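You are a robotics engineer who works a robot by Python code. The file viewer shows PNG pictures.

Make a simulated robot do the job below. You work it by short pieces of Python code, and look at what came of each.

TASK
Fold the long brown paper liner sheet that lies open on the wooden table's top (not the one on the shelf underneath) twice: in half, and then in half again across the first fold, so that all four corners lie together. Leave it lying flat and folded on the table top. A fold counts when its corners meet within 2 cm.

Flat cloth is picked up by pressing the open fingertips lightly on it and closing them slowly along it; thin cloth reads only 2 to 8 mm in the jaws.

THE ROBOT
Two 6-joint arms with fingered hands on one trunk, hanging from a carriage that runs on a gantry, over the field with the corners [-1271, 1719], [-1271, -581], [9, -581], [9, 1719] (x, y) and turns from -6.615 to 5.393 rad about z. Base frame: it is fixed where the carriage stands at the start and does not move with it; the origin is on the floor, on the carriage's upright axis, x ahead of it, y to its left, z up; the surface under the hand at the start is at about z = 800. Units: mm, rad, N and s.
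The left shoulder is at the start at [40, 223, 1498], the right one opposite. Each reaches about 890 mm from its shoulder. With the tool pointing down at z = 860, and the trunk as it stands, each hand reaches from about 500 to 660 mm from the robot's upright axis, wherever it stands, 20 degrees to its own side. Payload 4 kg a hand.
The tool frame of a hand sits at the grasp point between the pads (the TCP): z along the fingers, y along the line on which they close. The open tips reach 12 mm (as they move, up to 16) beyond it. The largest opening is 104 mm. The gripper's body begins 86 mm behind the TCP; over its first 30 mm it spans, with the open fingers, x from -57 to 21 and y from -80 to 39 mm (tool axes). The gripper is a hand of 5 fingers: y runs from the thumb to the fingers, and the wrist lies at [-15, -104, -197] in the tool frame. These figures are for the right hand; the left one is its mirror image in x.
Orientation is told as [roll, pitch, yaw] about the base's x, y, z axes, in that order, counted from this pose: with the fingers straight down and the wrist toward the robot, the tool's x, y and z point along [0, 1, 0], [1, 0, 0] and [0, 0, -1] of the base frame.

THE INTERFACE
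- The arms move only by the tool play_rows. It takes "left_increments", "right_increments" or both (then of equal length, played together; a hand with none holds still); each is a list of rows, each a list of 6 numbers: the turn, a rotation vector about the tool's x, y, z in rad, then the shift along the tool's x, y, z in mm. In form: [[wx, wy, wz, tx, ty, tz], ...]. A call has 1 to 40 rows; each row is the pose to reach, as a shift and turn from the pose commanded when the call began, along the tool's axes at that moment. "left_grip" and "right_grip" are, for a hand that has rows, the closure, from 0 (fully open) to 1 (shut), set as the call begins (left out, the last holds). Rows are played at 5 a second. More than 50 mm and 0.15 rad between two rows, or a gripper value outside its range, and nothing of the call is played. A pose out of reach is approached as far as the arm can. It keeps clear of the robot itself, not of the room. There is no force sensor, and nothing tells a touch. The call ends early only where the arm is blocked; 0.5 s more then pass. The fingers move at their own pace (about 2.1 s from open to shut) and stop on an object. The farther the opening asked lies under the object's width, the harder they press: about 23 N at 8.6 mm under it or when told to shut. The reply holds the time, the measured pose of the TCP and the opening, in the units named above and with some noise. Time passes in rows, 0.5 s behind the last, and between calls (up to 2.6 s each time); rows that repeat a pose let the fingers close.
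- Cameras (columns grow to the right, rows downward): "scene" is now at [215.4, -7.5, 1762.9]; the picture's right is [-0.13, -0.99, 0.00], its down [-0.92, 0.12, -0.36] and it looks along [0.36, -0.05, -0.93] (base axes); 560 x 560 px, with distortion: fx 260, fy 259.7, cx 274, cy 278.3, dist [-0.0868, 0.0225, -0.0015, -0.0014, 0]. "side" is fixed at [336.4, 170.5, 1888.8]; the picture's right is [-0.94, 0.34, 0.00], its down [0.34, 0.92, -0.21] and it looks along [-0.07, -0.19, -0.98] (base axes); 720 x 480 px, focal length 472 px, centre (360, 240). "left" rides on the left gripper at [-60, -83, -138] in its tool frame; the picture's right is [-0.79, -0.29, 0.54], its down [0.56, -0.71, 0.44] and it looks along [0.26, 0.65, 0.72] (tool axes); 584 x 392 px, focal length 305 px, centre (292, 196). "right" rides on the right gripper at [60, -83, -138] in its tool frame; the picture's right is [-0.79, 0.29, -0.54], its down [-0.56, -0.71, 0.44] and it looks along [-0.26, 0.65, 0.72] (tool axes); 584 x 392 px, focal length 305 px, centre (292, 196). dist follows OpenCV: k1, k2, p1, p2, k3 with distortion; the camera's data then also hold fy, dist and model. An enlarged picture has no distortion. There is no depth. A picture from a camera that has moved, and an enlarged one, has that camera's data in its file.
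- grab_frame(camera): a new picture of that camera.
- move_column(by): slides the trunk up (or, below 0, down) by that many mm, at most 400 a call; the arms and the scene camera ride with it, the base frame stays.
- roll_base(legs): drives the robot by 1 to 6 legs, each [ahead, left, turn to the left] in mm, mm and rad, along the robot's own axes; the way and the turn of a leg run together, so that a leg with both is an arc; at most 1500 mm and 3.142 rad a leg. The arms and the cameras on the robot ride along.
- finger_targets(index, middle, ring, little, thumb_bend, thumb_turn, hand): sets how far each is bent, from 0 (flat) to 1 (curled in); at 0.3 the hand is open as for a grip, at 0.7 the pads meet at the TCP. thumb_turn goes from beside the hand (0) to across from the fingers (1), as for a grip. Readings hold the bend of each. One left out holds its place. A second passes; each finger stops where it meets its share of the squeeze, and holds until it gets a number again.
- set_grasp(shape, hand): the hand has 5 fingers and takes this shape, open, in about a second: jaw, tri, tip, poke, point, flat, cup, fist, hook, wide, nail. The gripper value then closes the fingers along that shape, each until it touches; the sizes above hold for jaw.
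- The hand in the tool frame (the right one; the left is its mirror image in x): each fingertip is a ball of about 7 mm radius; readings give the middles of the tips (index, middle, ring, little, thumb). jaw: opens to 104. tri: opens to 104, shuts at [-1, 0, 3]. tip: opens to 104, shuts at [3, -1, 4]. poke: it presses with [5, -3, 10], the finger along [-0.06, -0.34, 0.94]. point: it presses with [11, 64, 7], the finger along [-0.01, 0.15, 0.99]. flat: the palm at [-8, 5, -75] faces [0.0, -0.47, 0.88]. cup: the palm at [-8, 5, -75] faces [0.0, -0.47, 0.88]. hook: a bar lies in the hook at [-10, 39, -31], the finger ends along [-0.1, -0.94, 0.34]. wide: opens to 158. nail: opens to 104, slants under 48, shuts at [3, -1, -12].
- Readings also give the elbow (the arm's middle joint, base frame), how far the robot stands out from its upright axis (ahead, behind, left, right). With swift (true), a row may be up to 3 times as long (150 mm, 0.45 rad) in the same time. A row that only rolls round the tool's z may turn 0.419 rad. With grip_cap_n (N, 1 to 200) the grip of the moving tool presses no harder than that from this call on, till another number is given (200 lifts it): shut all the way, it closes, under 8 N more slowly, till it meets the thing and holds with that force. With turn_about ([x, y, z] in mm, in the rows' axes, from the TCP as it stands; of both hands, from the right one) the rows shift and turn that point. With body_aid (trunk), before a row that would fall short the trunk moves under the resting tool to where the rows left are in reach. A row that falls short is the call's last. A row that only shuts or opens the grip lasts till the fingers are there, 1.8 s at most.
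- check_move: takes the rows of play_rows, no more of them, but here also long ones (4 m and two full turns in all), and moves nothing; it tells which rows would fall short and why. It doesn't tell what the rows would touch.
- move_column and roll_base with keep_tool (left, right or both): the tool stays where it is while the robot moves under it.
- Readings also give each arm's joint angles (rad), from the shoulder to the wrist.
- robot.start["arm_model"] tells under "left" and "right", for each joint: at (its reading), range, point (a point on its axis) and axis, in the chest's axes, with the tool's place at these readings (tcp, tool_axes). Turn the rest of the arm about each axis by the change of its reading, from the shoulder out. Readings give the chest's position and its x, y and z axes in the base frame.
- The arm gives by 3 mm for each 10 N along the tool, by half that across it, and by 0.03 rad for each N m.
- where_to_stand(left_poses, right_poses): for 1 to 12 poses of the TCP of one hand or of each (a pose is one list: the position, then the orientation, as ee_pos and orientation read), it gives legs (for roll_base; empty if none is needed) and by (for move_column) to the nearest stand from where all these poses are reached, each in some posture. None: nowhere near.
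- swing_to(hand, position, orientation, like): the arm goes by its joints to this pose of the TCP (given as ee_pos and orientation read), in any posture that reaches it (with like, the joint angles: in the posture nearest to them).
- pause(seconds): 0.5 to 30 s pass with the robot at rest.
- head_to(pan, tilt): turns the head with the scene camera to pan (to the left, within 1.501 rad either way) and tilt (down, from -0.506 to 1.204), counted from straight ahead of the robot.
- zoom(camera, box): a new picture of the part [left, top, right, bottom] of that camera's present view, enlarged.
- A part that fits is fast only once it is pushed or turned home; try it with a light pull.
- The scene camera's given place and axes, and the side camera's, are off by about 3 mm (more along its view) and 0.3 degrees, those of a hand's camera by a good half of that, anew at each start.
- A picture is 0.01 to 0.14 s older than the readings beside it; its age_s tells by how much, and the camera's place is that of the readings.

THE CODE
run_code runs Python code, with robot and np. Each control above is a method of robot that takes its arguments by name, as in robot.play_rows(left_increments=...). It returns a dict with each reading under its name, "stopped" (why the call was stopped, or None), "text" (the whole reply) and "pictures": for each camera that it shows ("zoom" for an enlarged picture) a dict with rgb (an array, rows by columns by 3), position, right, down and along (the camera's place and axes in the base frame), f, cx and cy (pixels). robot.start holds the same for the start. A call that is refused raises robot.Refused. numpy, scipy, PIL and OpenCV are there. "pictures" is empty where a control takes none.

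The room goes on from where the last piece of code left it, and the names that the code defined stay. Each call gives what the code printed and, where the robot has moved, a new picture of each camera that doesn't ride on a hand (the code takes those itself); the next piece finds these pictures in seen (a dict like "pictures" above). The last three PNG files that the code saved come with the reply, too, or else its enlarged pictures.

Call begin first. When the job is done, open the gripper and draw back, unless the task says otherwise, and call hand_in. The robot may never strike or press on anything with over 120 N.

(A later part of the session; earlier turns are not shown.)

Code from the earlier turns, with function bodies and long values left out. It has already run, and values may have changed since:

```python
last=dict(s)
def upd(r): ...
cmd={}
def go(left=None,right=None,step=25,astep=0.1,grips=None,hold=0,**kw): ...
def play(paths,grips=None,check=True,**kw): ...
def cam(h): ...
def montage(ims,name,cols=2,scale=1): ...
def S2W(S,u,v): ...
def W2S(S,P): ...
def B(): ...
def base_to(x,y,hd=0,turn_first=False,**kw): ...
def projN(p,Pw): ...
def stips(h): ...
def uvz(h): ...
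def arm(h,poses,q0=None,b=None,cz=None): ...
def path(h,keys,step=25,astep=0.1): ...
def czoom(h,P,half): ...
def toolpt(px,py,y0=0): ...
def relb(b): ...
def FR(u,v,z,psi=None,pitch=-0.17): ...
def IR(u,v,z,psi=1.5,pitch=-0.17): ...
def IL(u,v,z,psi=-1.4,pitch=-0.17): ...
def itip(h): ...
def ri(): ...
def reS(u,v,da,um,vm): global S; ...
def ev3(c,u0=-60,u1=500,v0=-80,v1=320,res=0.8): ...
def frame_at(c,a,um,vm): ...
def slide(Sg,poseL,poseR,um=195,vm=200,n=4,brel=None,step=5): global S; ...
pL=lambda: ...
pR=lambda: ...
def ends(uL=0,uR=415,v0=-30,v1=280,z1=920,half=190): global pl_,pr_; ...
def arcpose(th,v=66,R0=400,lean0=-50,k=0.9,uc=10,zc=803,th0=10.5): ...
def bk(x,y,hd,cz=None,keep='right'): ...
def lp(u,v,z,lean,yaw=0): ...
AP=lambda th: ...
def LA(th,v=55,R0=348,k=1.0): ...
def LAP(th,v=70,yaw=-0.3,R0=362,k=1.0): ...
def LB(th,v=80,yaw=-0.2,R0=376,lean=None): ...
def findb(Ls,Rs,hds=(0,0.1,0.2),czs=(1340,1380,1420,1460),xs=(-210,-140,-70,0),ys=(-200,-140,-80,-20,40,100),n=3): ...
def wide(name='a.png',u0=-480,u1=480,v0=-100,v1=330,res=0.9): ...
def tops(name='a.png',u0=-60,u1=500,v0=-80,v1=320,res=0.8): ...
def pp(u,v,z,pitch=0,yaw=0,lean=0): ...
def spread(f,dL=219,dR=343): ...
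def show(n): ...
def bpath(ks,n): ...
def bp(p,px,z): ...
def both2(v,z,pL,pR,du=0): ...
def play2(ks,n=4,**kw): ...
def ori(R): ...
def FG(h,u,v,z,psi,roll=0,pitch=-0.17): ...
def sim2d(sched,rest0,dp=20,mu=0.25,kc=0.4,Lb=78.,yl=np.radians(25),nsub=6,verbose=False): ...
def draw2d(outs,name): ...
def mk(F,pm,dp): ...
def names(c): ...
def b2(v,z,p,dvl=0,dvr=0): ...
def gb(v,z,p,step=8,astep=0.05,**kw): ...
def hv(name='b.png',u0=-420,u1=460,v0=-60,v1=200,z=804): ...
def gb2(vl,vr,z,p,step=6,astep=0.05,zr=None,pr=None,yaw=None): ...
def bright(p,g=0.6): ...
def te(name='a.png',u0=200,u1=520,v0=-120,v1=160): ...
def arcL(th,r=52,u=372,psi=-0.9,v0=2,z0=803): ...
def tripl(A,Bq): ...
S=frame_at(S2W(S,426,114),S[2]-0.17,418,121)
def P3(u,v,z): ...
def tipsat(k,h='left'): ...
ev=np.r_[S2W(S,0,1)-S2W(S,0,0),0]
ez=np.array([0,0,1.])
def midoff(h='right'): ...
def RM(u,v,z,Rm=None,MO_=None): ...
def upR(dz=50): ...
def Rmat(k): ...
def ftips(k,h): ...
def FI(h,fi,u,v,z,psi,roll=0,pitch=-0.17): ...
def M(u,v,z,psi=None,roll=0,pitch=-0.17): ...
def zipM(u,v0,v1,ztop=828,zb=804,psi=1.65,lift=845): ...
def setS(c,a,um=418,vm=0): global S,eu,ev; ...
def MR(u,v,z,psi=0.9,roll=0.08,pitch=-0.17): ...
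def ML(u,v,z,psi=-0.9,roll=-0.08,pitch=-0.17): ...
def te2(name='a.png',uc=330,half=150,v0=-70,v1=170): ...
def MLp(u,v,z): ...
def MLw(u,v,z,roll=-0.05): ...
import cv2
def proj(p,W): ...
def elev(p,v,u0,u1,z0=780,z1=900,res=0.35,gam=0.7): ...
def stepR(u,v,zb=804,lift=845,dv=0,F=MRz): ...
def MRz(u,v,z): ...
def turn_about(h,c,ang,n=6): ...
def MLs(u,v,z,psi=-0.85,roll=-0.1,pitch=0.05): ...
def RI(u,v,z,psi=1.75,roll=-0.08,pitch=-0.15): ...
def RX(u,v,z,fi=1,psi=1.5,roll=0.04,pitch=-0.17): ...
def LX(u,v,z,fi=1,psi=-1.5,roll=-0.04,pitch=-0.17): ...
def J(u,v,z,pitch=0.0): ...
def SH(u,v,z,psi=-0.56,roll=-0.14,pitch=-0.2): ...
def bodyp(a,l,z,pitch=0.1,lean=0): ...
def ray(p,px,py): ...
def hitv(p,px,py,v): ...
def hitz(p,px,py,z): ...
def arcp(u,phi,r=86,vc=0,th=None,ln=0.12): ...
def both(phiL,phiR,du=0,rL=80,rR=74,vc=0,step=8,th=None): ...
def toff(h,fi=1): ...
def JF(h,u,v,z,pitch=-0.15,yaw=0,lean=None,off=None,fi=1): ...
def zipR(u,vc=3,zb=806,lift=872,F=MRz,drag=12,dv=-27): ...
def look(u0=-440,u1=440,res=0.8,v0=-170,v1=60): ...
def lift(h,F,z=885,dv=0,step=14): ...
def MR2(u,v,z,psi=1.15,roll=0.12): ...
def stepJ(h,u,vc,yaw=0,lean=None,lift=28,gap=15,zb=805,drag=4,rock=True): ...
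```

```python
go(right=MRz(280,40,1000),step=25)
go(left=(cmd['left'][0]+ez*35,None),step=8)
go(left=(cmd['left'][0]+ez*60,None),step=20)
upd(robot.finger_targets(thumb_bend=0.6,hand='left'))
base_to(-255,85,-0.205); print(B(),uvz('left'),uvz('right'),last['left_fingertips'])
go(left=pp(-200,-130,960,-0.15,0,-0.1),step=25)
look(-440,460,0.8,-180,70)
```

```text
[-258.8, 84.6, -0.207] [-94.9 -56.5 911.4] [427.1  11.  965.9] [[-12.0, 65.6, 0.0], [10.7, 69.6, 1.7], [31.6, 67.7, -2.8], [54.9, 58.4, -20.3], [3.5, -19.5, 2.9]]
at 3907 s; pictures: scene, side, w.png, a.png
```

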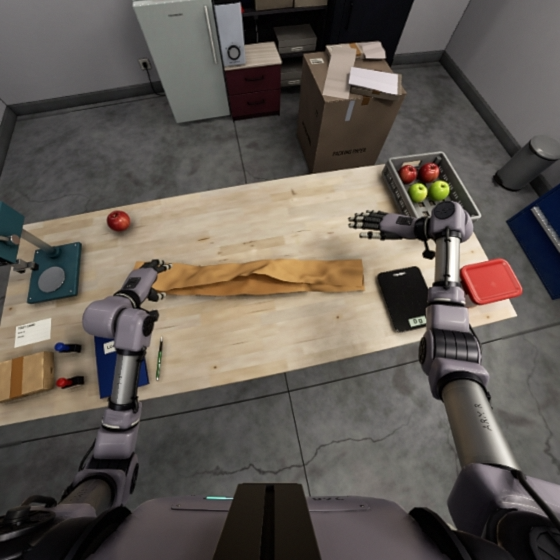

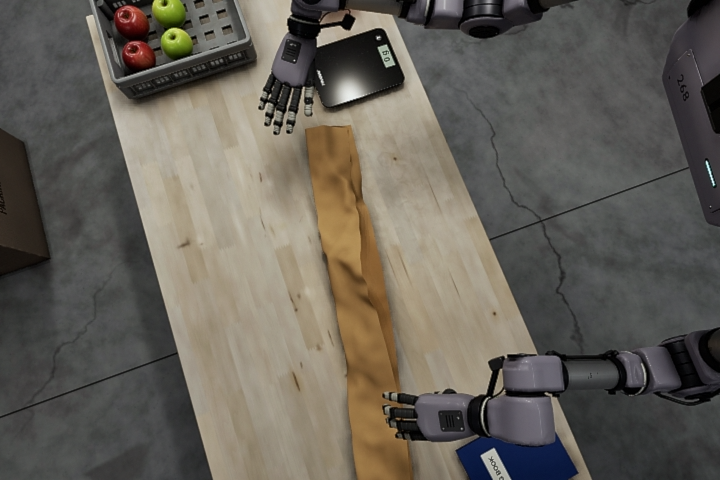

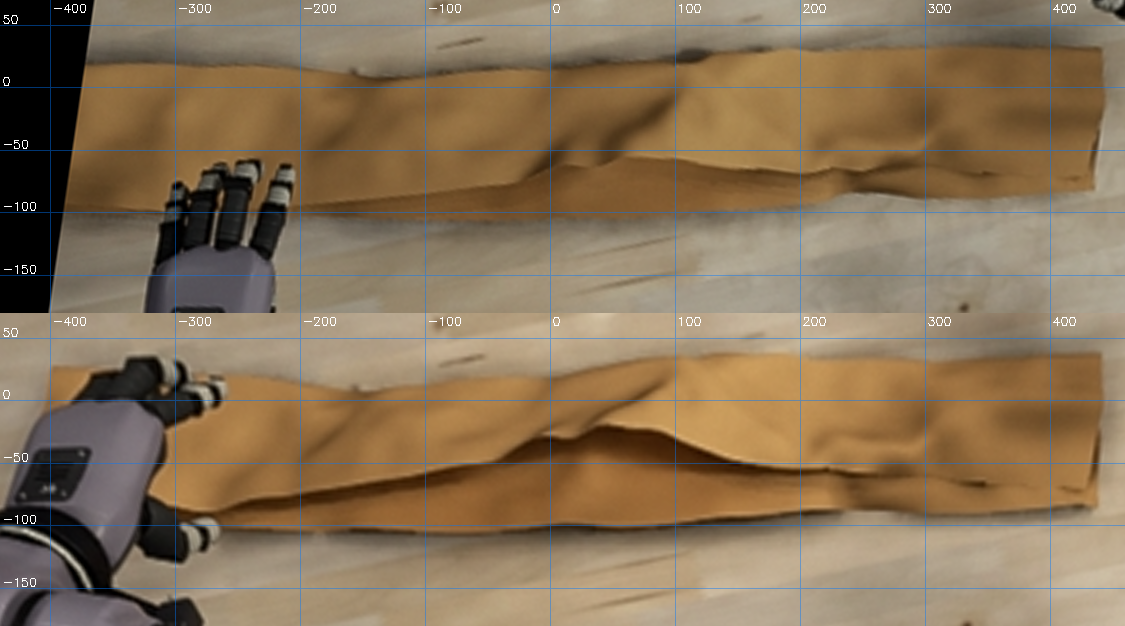

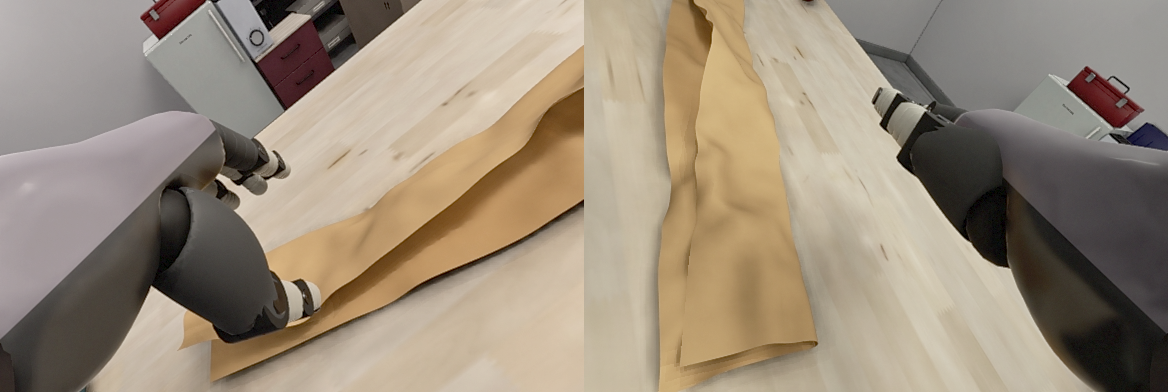

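```python
def stepA(h,u,vc,yaw=0,lean=None,top=880,arc=22,gap=14,zb=805,drag=4,rock=True,stop=False,zt=812):
    sg=1 if h=='right' else -1
    lean=sg*0.08 if lean is None else lean
    oT=toff(h,4); oM=toff(h,1)
    kend=JF(h,u,vc-gap,zb,0.09,yaw,lean,off=oM); T=kend[0]+kend[1]@oT; tu,tv=W2S(S,T)
    TH=lambda dv,z,p: JF(h,tu,tv+dv,z,p,yaw,lean,off=oT)
    ks=[]
    if cmd[h][0][2]<top: ks=[(cmd[h][0]+ez*15,cmd[h][1]),(cmd[h][0]+ez*(top+5-cmd[h][0][2])+ev*arc*0.6,cmd[h][1])]
    play({h:path(h,ks+[TH(arc+drag,top,-0.25)],step=16,astep=0.1)})
    play({h:path(h,[TH(arc*0.35+drag,(top+813)/2,-0.25),TH(drag,zt+2,-0.25),TH(drag,zt,-0.12)],step=8,astep=0.06)})
    if stop: return stips(h)
    play({h:path(h,[kend],step=3,astep=0.04)+[kend]})
    out=stips(h)
    if rock:
        play({h:path(h,[JF(h,u,vc-gap,zb,0.09,yaw,lean+0.15*sg,off=oM),JF(h,u,vc-gap,zb,0.09,yaw,lean-0.17*sg,off=oM),JF(h,u,vc-gap,zb+5,0.03,yaw,lean,off=oM)],step=3,astep=0.07)})
    return out
print(stepA('left',-132,9,yaw=0.0,arc=16,top=875))
look(-440,460,0.8,-180,70)
```

```text
[[-108.0, -8.0, 813.0], [-131.0, -4.0, 809.0], [-152.0, -6.0, 812.0], [-177.0, -14.0, 828.0], [-124.0, -93.0, 816.0]]
at 3917 s; pictures: scene, side, w.png, a.png
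```

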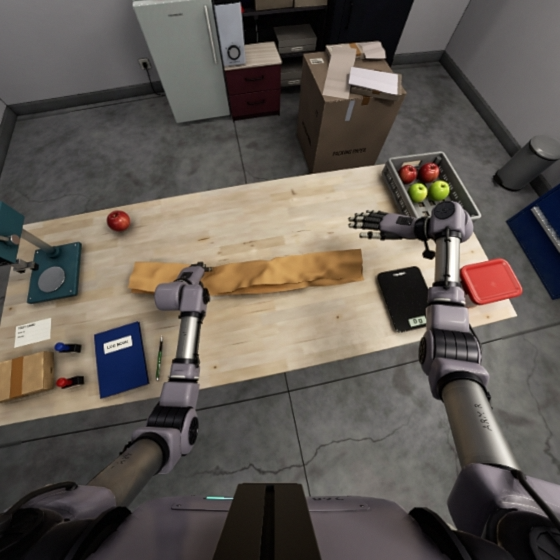

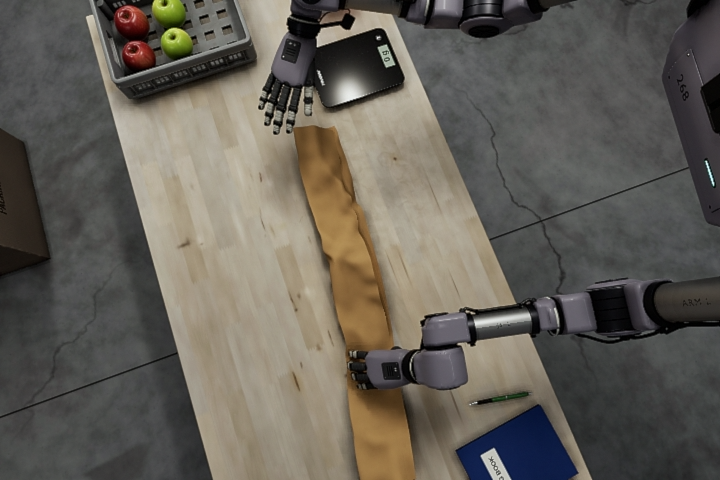

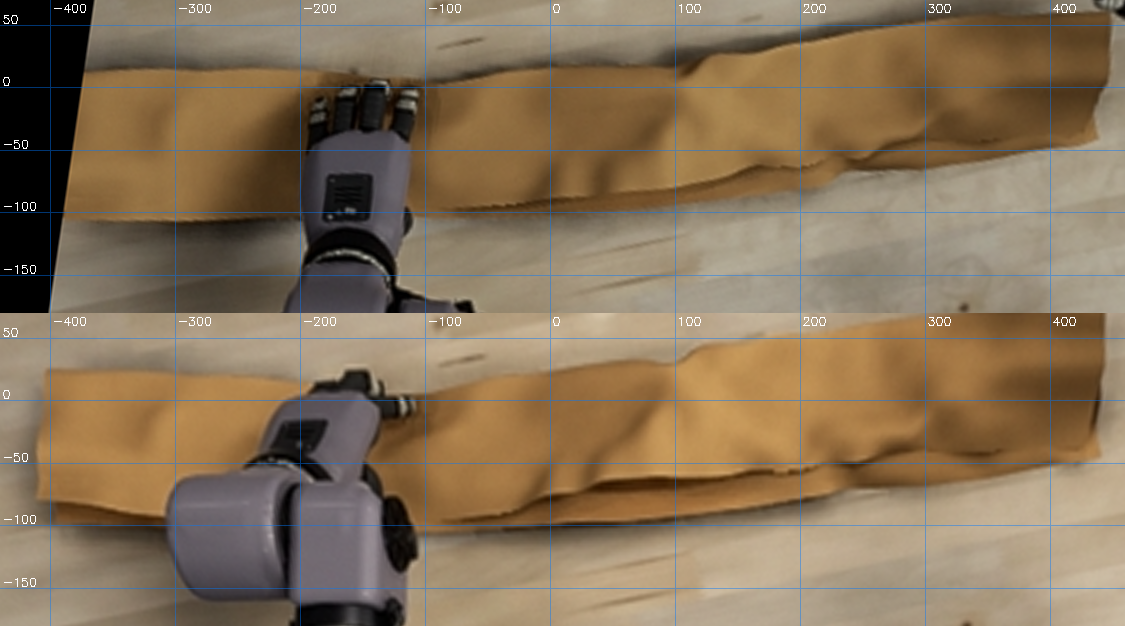

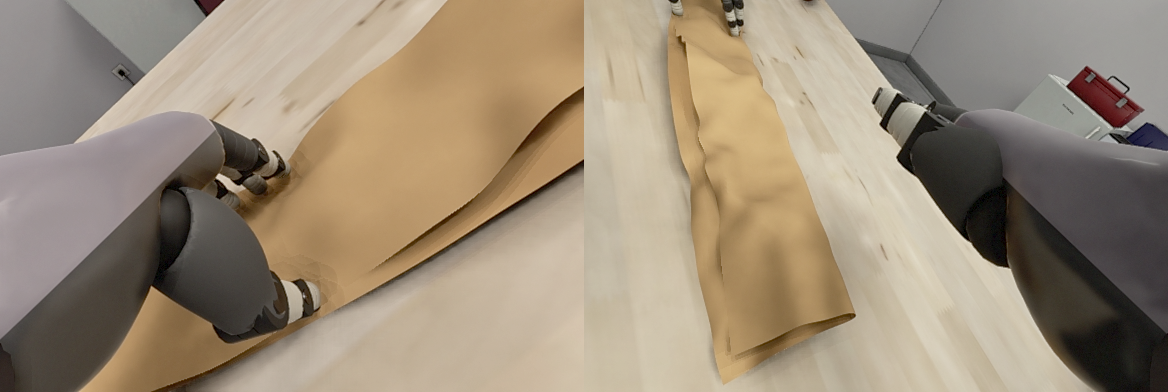

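```python
go(left=(cmd['left'][0]+ez*30,None),step=8)
go(left=pp(-190,-20,920,0.1,-0.3,-0.1),step=20)
look(-440,460,0.8,-180,90)
```

```text
at 3920 s; pictures: scene, side, w.png, a.png
```

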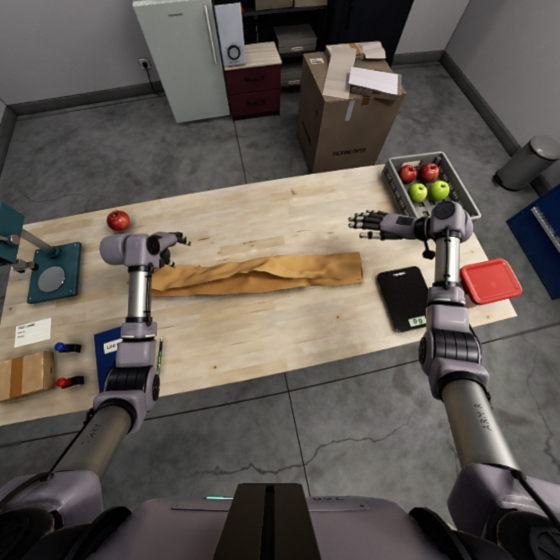

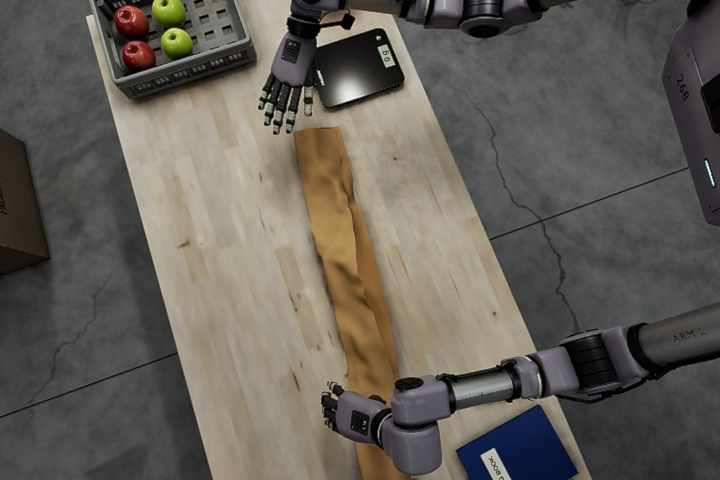

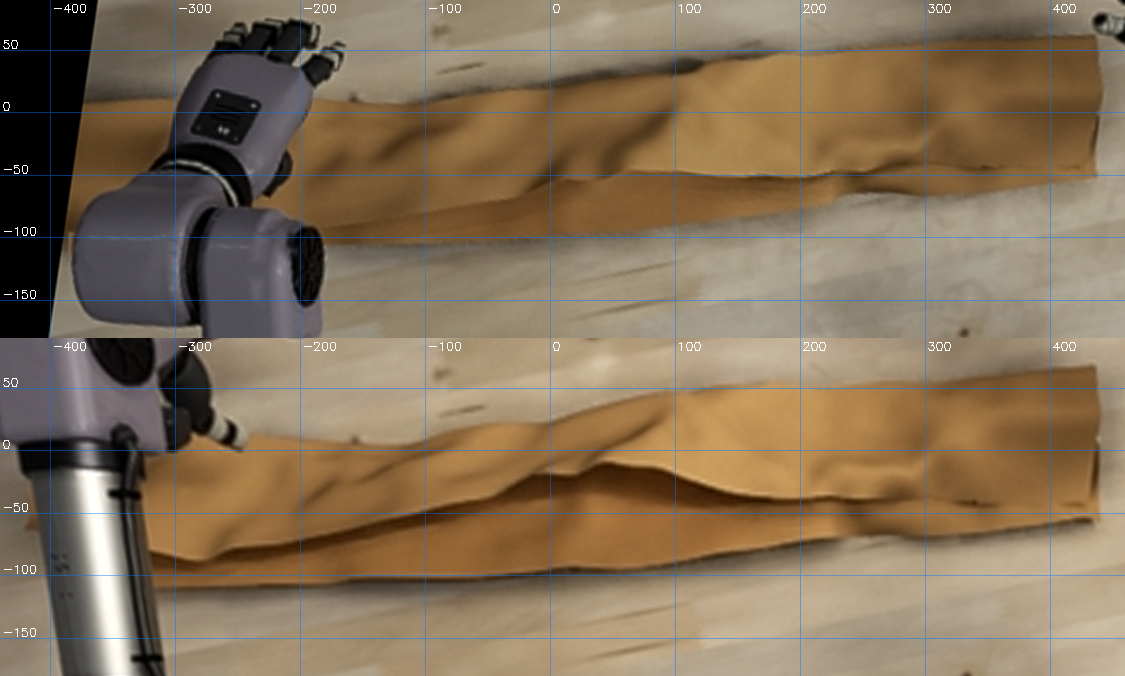

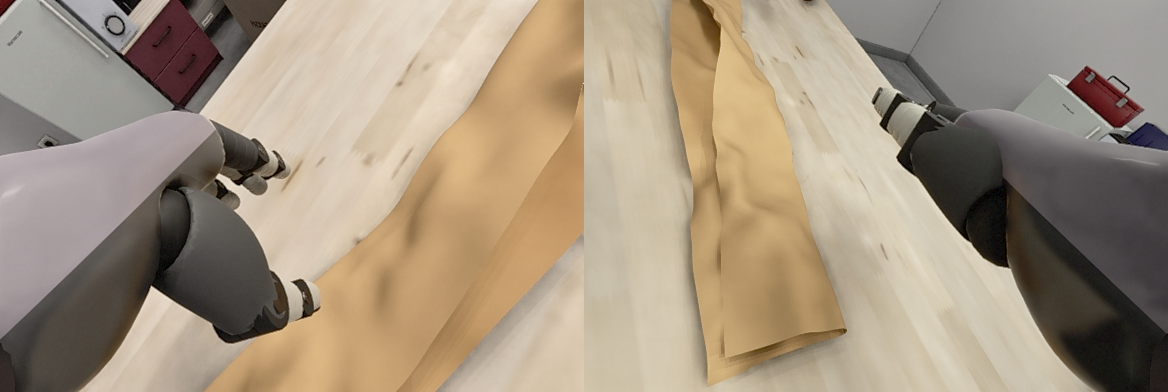

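```python
setS(S2W(S,20,23),-0.095,0,0); print(S)
print(arm('left',[JF('left',u,-14,805,0.09,0,-0.1) for u in (-105,-60,-15)]).round(2))
print(stepA('left',-105,2,yaw=0.0,arc=20,top=885,stop=True,drag=2))
look(-460,440,0.8,-180,90)
```

```text
[366.81   56.311  -0.095]
[[ 0.    0.4   0.23  0.17 -0.17  0.    1.32 -0.17 -0.93  0.19]
 [ 0.    0.37  0.14  0.19 -0.26  0.    1.26 -0.28 -0.9   0.24]
 [ 0.    0.34  0.06  0.22 -0.34  0.    1.18 -0.4  -0.85  0.31]]
Traceback (most recent call last):
  File "code569", line 3, in <module>
    print(stepA('left',-105,2,yaw=0.0,arc=20,top=885,stop=True,drag=2))
          ~~~~~^^^^^^^^^^^^^^^^^^^^^^^^^^^^^^^^^^^^^^^^^^^^^^^^^^^^^^^
  File "code567", line 9, in stepA
    play({h:path(h,ks+[TH(arc+drag,top,-0.25)],step=16,astep=0.1)})
    ~~~~^^^^^^^^^^^^^^^^^^^^^^^^^^^^^^^^^^^^^^^^^^^^^^^^^^^^^^^^^^^
  File "code9", line 12, in play
    if bad: raise RuntimeError('would fall short: %s'%bad)
            ^^^^^^^^^^^^^^^^^^^^^^^^^^^^^^^^^^^^^^^^^^^^^^
RuntimeError: would fall short: [('left hand would fall short', "row 9 (row 9: the arm would meet the robot's body; short by 11.0 mm and 0.052 rad; the last pose is in reach with the trunk moved by 100.0 mm; with body_aid the robot looks for a place from which the rows are in reach)")]
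at 3920 s; pictures: scene, side
```

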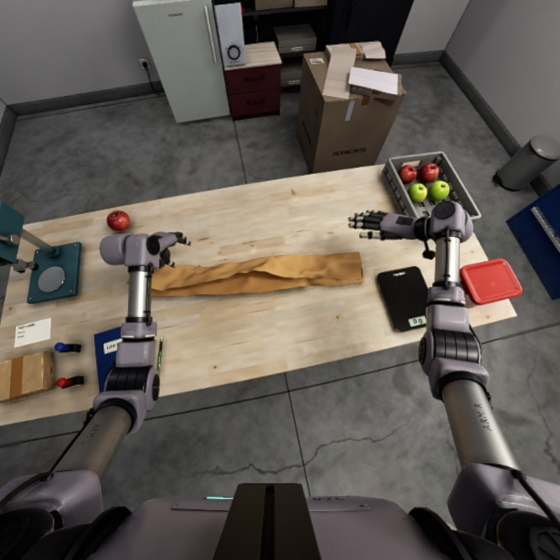

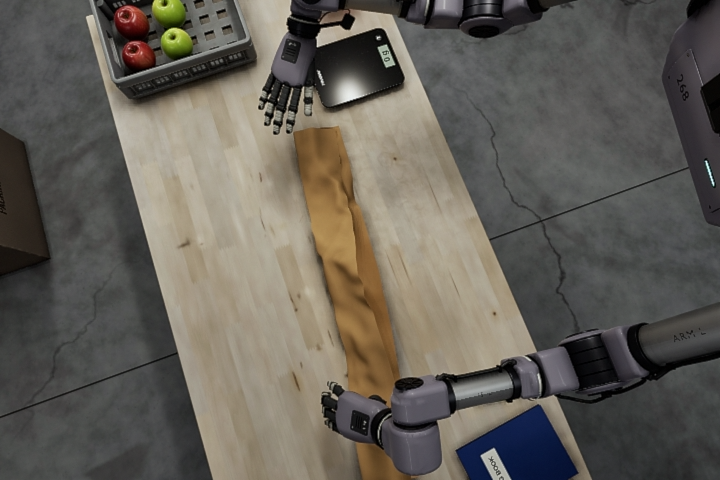

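```python
go(left=bodyp(540,230,960,-0.15,-0.1),right=bodyp(470,-260,1020,-0.1,0.1),step=25)
base_to(-250,-90,-0.095); print(B(),uvz('left'),uvz('right'))
print(arm('left',[JF('left',u,-14,805,0.09,0,-0.1) for u in (-105,-15,40)]).round(2))
print(stepA('left',-105,2,yaw=0.0,arc=20,top=885,stop=True,drag=2))
look(-460,440,0.8,-180,90)
```

```text
[-247.2, -93.2, -0.09] [-25.4 -58.8 961.8] [ 464.2 -129.1 1019.7]
[[ 0.    0.44  0.51  0.16  0.11  0.    1.37  0.23 -0.98 -0.03]
 [ 0.    0.44  0.31  0.15 -0.1   0.    1.38 -0.01 -0.98  0.02]
 [ 0.    0.41  0.18  0.15 -0.22  0.    1.35 -0.15 -0.95  0.06]]
[[-82.0, -14.0, 825.0], [-105.0, -9.0, 822.0], [-126.0, -11.0, 825.0], [-150.0, -23.0, 839.0], [-97.0, -98.0, 811.0]]
at 3932 s; pictures: scene, side, w.png, a.png
```

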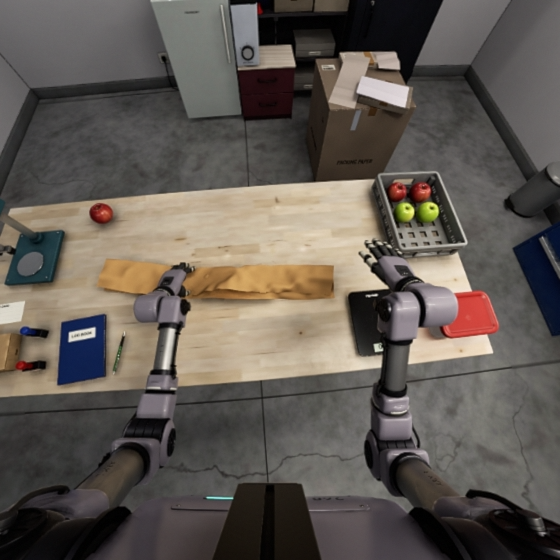

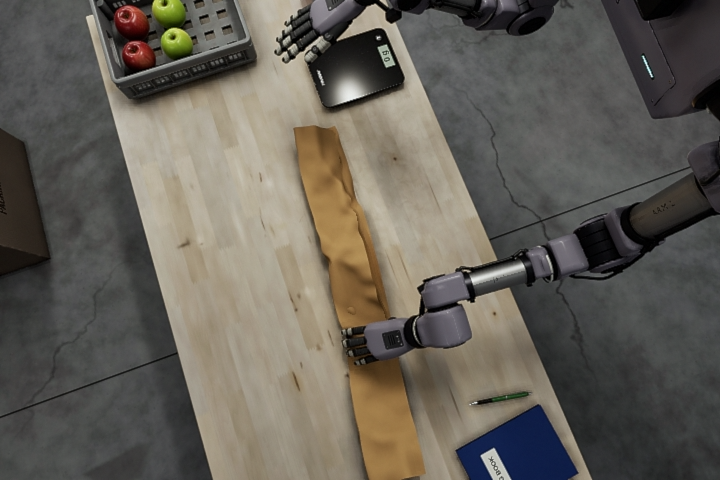

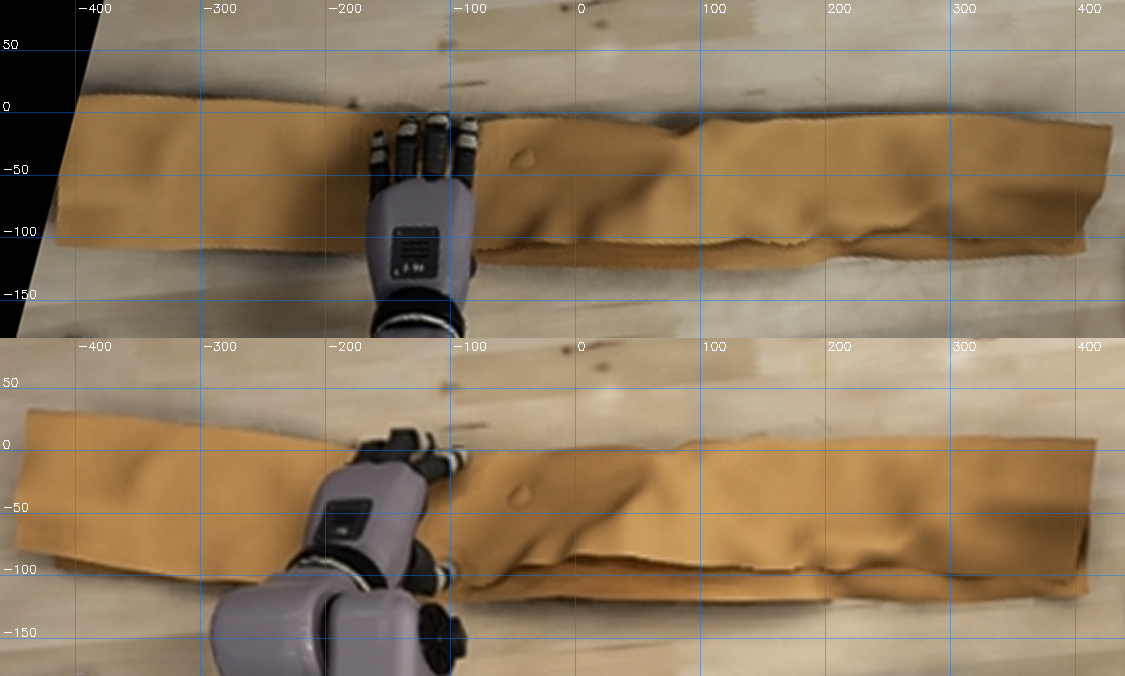

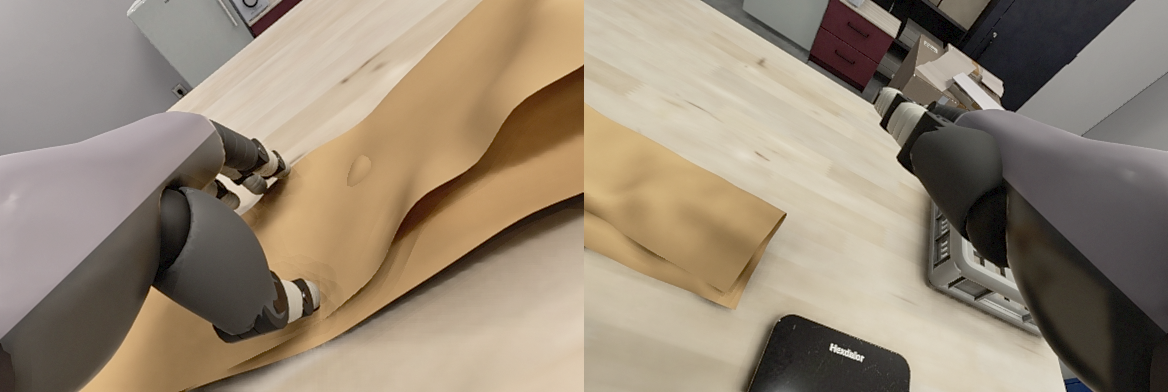

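```python
go(left=(cmd['left'][0]+ez*30+ev*6,None),step=8)
go(left=(cmd['left'][0]+ez*90+ev*10,None),step=14)
base_to(-420,-60,-0.095); print(B(),uvz('left'),uvz('right'))
k=pp(-130,-215,850,-0.42,0.0,-0.1); print(arm('left',[k]).round(2))
go(left=k,step=20)
def gam(p,g=0.55):
    im=p['rgb'] if isinstance(p,dict) else p
    return (255*(im/255.)**g).astype(np.uint8)
pl=cam('left'); z=robot.zoom(camera='left',box=[292,100,584,300])['pictures']['zoom']
montage([gam(pl,0.8),gam(z,0.7)],'a.png',cols=2)
wide('w.png',-460,440,-180,90,res=0.8)
```

```text
[-422.7, -58.5, -0.097] [-110.6 -238.4  936.5] [ 449.9 -307.6 1019.1]
[[ 0.    0.23  0.57  0.04  0.17  0.    1.43  0.42 -0.41 -0.18]]
at 3941 s; pictures: scene, side, a.png, w.png
```

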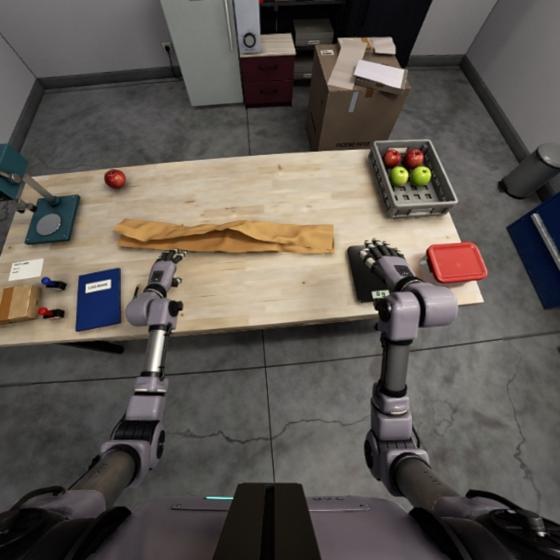

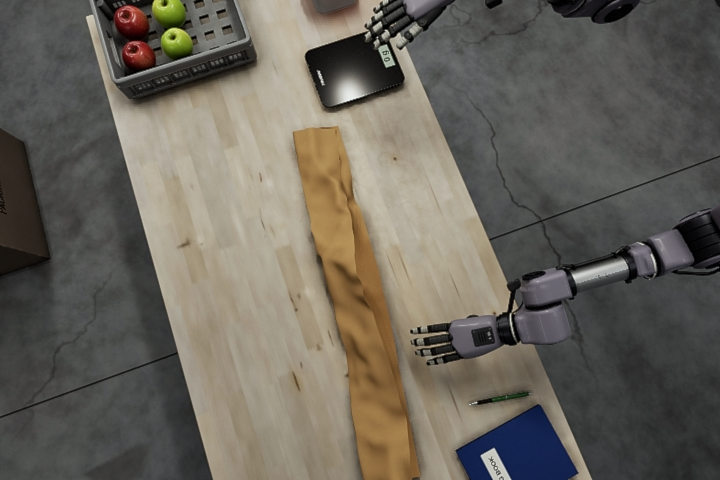

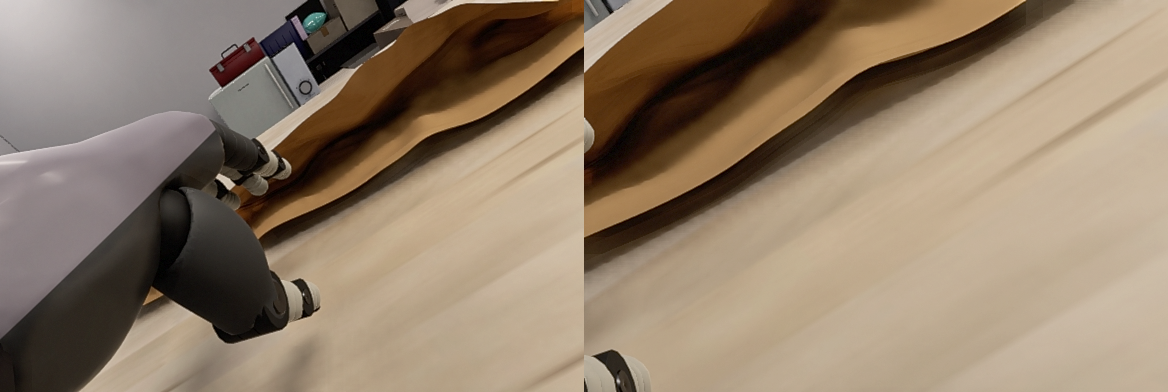

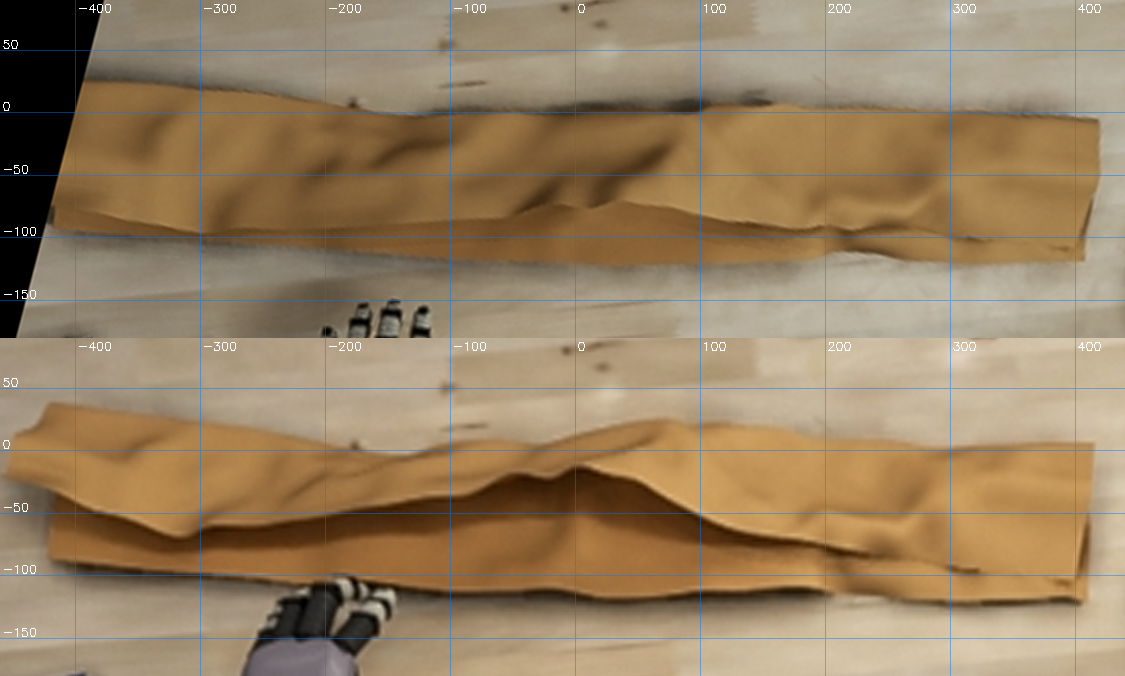

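```python
def upv(p,P,fov=0.5,W=1100,H=330,g=0.55):
    o=np.array(p['position'],float); d=P-o; d/=np.linalg.norm(d); r=np.cross(d,ez); r/=np.linalg.norm(r); dn=np.cross(d,r)
    f=W/2/np.tan(fov); X,Y=np.meshgrid(np.arange(W)-W/2,np.arange(H)-H/2)
    Q=o+300*(d+X[...,None]/f*r+Y[...,None]/f*dn)
    uv=projN(p,Q).astype(np.float32)
    return gam(np.ascontiguousarray(cv2.remap(p['rgb'],uv[...,0],uv[...,1],cv2.INTER_CUBIC)),g)
ims=[]
for k in (pp(-170,-200,860,-0.5,-0.1,-0.1),pp(-170,-190,900,-0.5,-0.1,-0.1)):
    go(left=k,step=20,hold=1)
    z=czoom('left',P3(-30,-30,825),150)
    ims.append(upv(z,P3(-30,-30,825),0.42))
montage(ims,'a.png',cols=1)
```

```text
at 3943 s; pictures: scene, side, a.png
```

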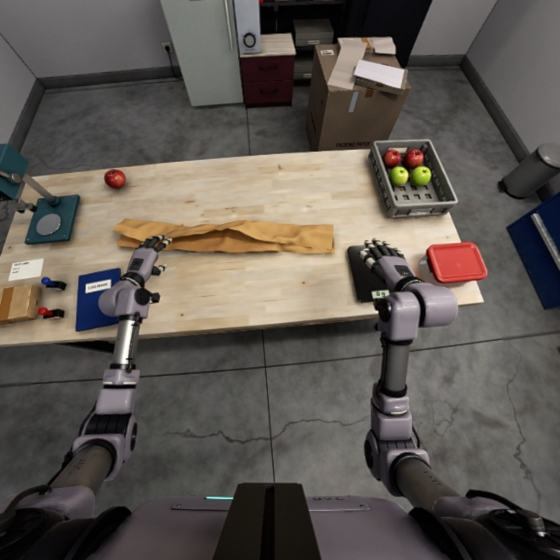

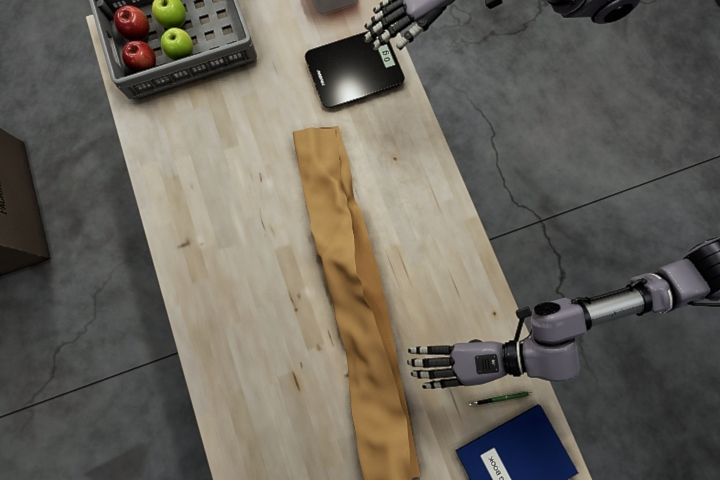

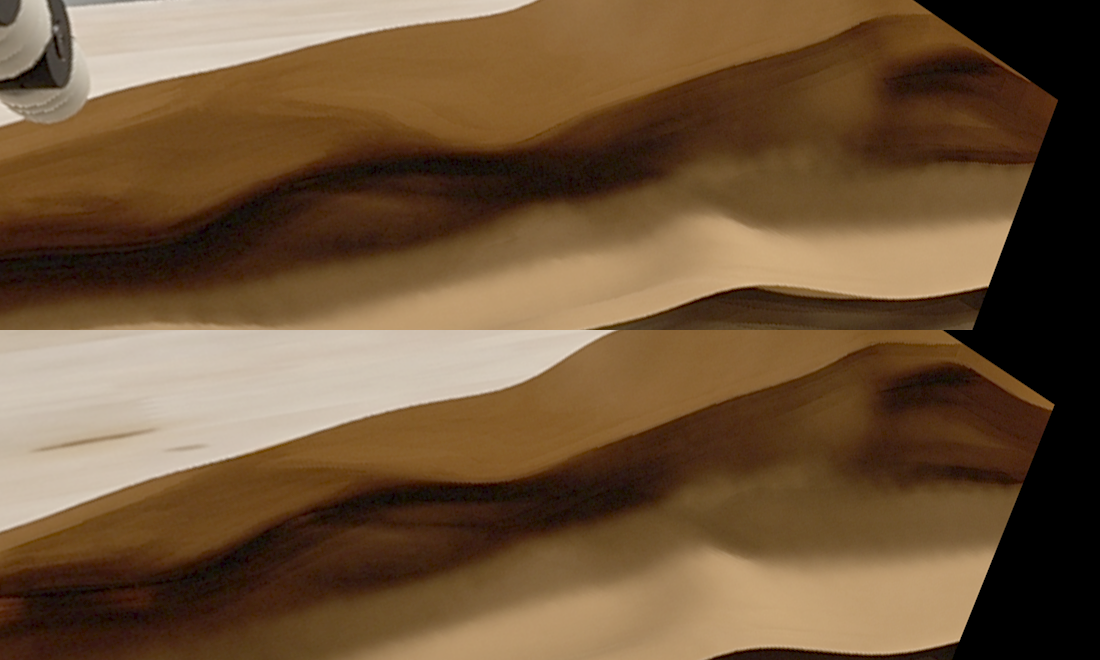

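```python
go(left=bodyp(540,230,960,-0.15,-0.1),step=25)
base_to(-250,-90,-0.095); print(B(),uvz('left'),uvz('right'))
upd(robot.finger_targets(thumb_bend=0.55,hand='left')); print(last['left_fingertips'])
print(stepA('left',-135,0,yaw=0.0,arc=12,top=872,drag=0,gap=4))
look(-460,440,0.8,-180,90)
```

```text
[-249.2, -87.1, -0.088] [-28.3 -61.7 960. ] [ 459.3 -130.3 1020.3]
[[-12.0, 65.6, 0.0], [10.7, 69.6, 1.7], [31.6, 67.7, -2.8], [54.9, 58.4, -20.3], [4.9, -27.1, 3.1]]
[[-113.0, -8.0, 812.0], [-134.0, -5.0, 807.0], [-156.0, -6.0, 811.0], [-181.0, -14.0, 827.0], [-127.0, -101.0, 815.0]]
at 3960 s; pictures: scene, side, w.png, a.png
```

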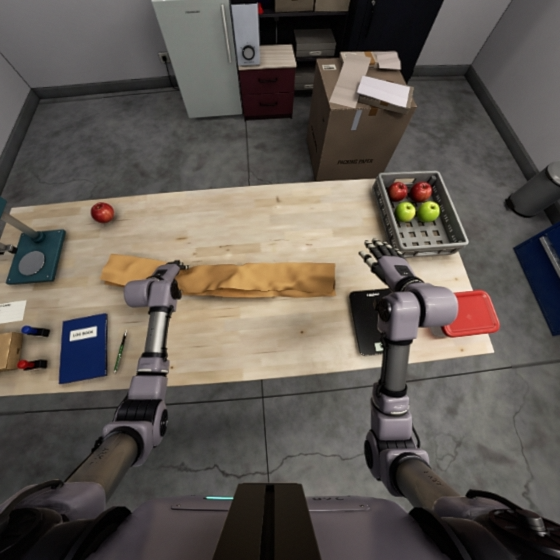

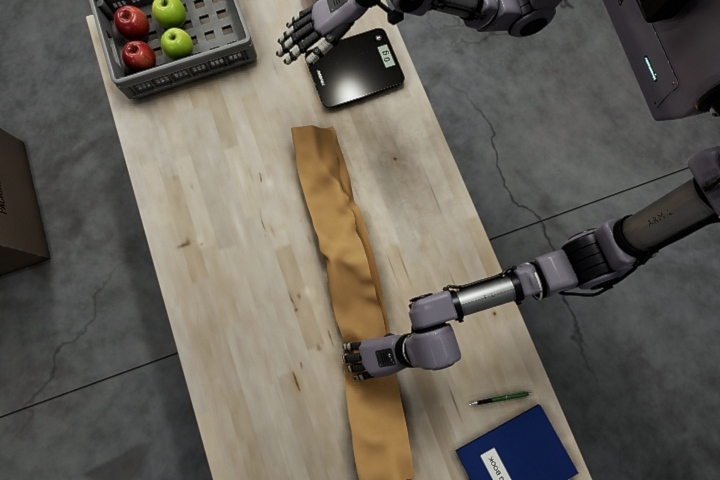

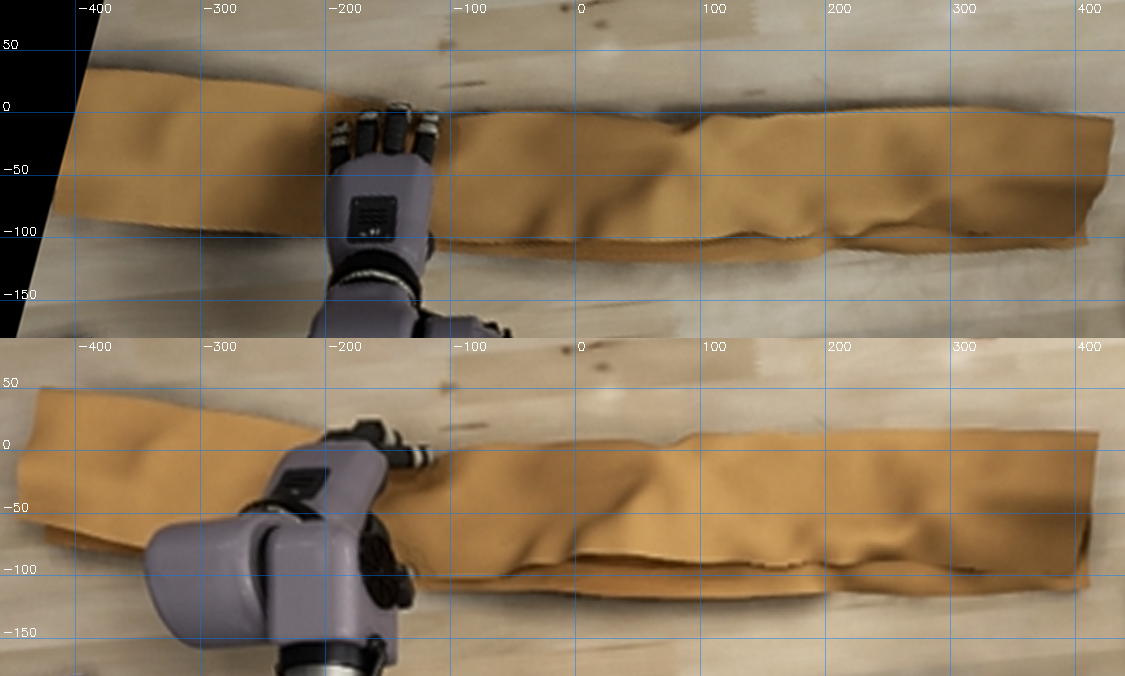

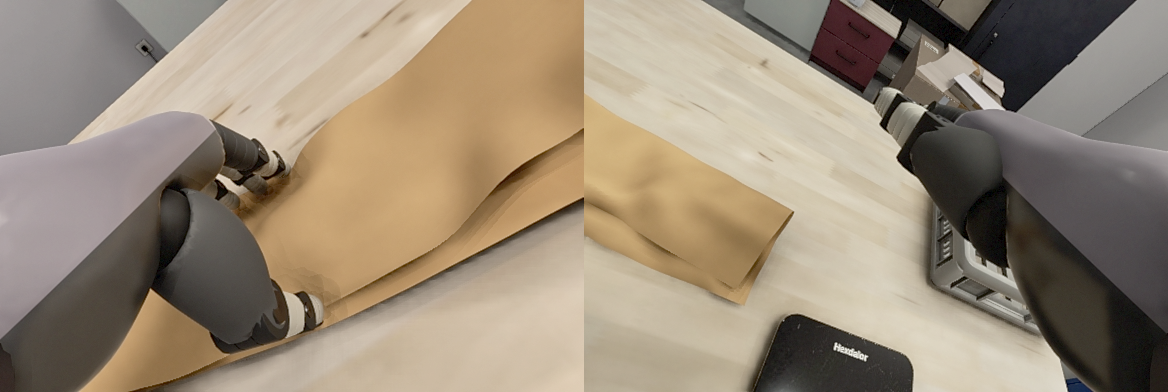

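```python
print(stepA('left',-88,1,yaw=0.0,arc=16,top=880,drag=0,gap=6,zb=806))
look(-460,440,0.8,-180,90)
```

```text
[[-67.0, -11.0, 812.0], [-89.0, -6.0, 809.0], [-110.0, -9.0, 812.0], [-135.0, -17.0, 828.0], [-82.0, -103.0, 815.0]]
at 3972 s; pictures: scene, side, w.png, a.png
```

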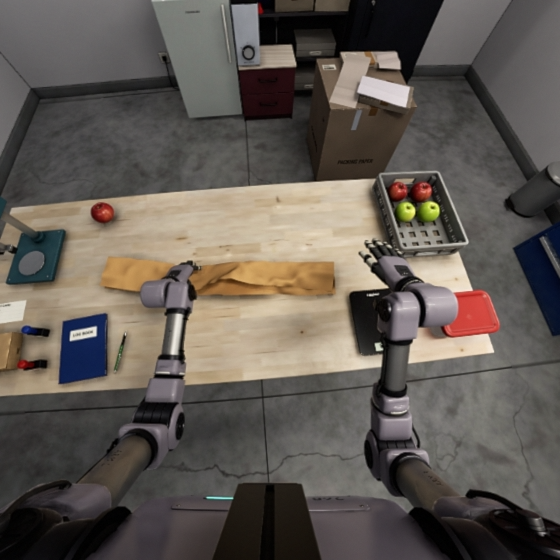

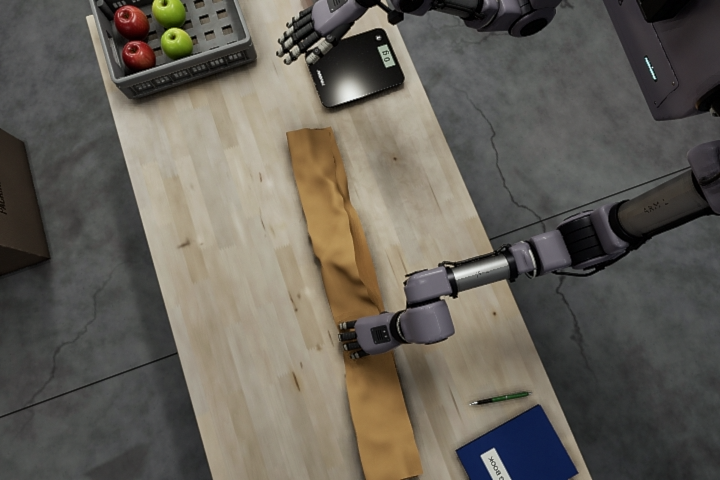

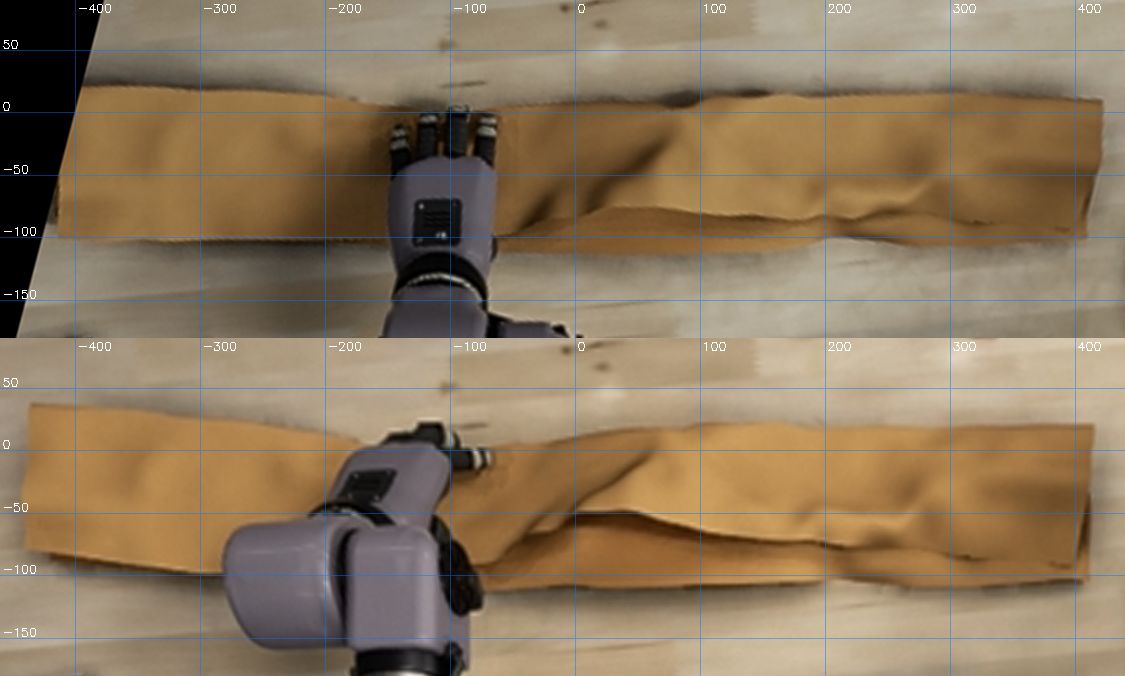

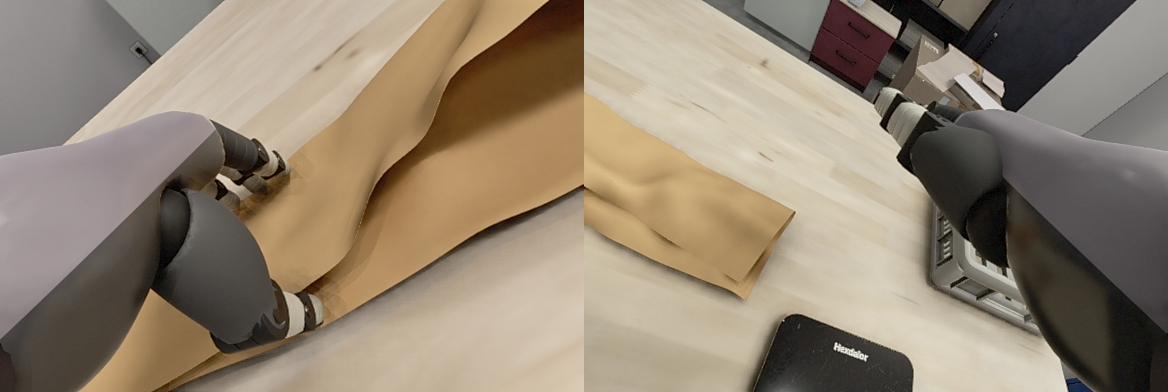

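```python
print(stepA('left',-45,4,yaw=0.0,arc=0,top=880,drag=0,gap=9,zb=806,zt=810))
look(-460,440,0.8,-180,90)
```

```text
[[-23.0, -9.0, 812.0], [-45.0, -5.0, 808.0], [-67.0, -7.0, 811.0], [-91.0, -15.0, 827.0], [-38.0, -102.0, 815.0]]
at 3983 s; pictures: scene, side, w.png, a.png
```

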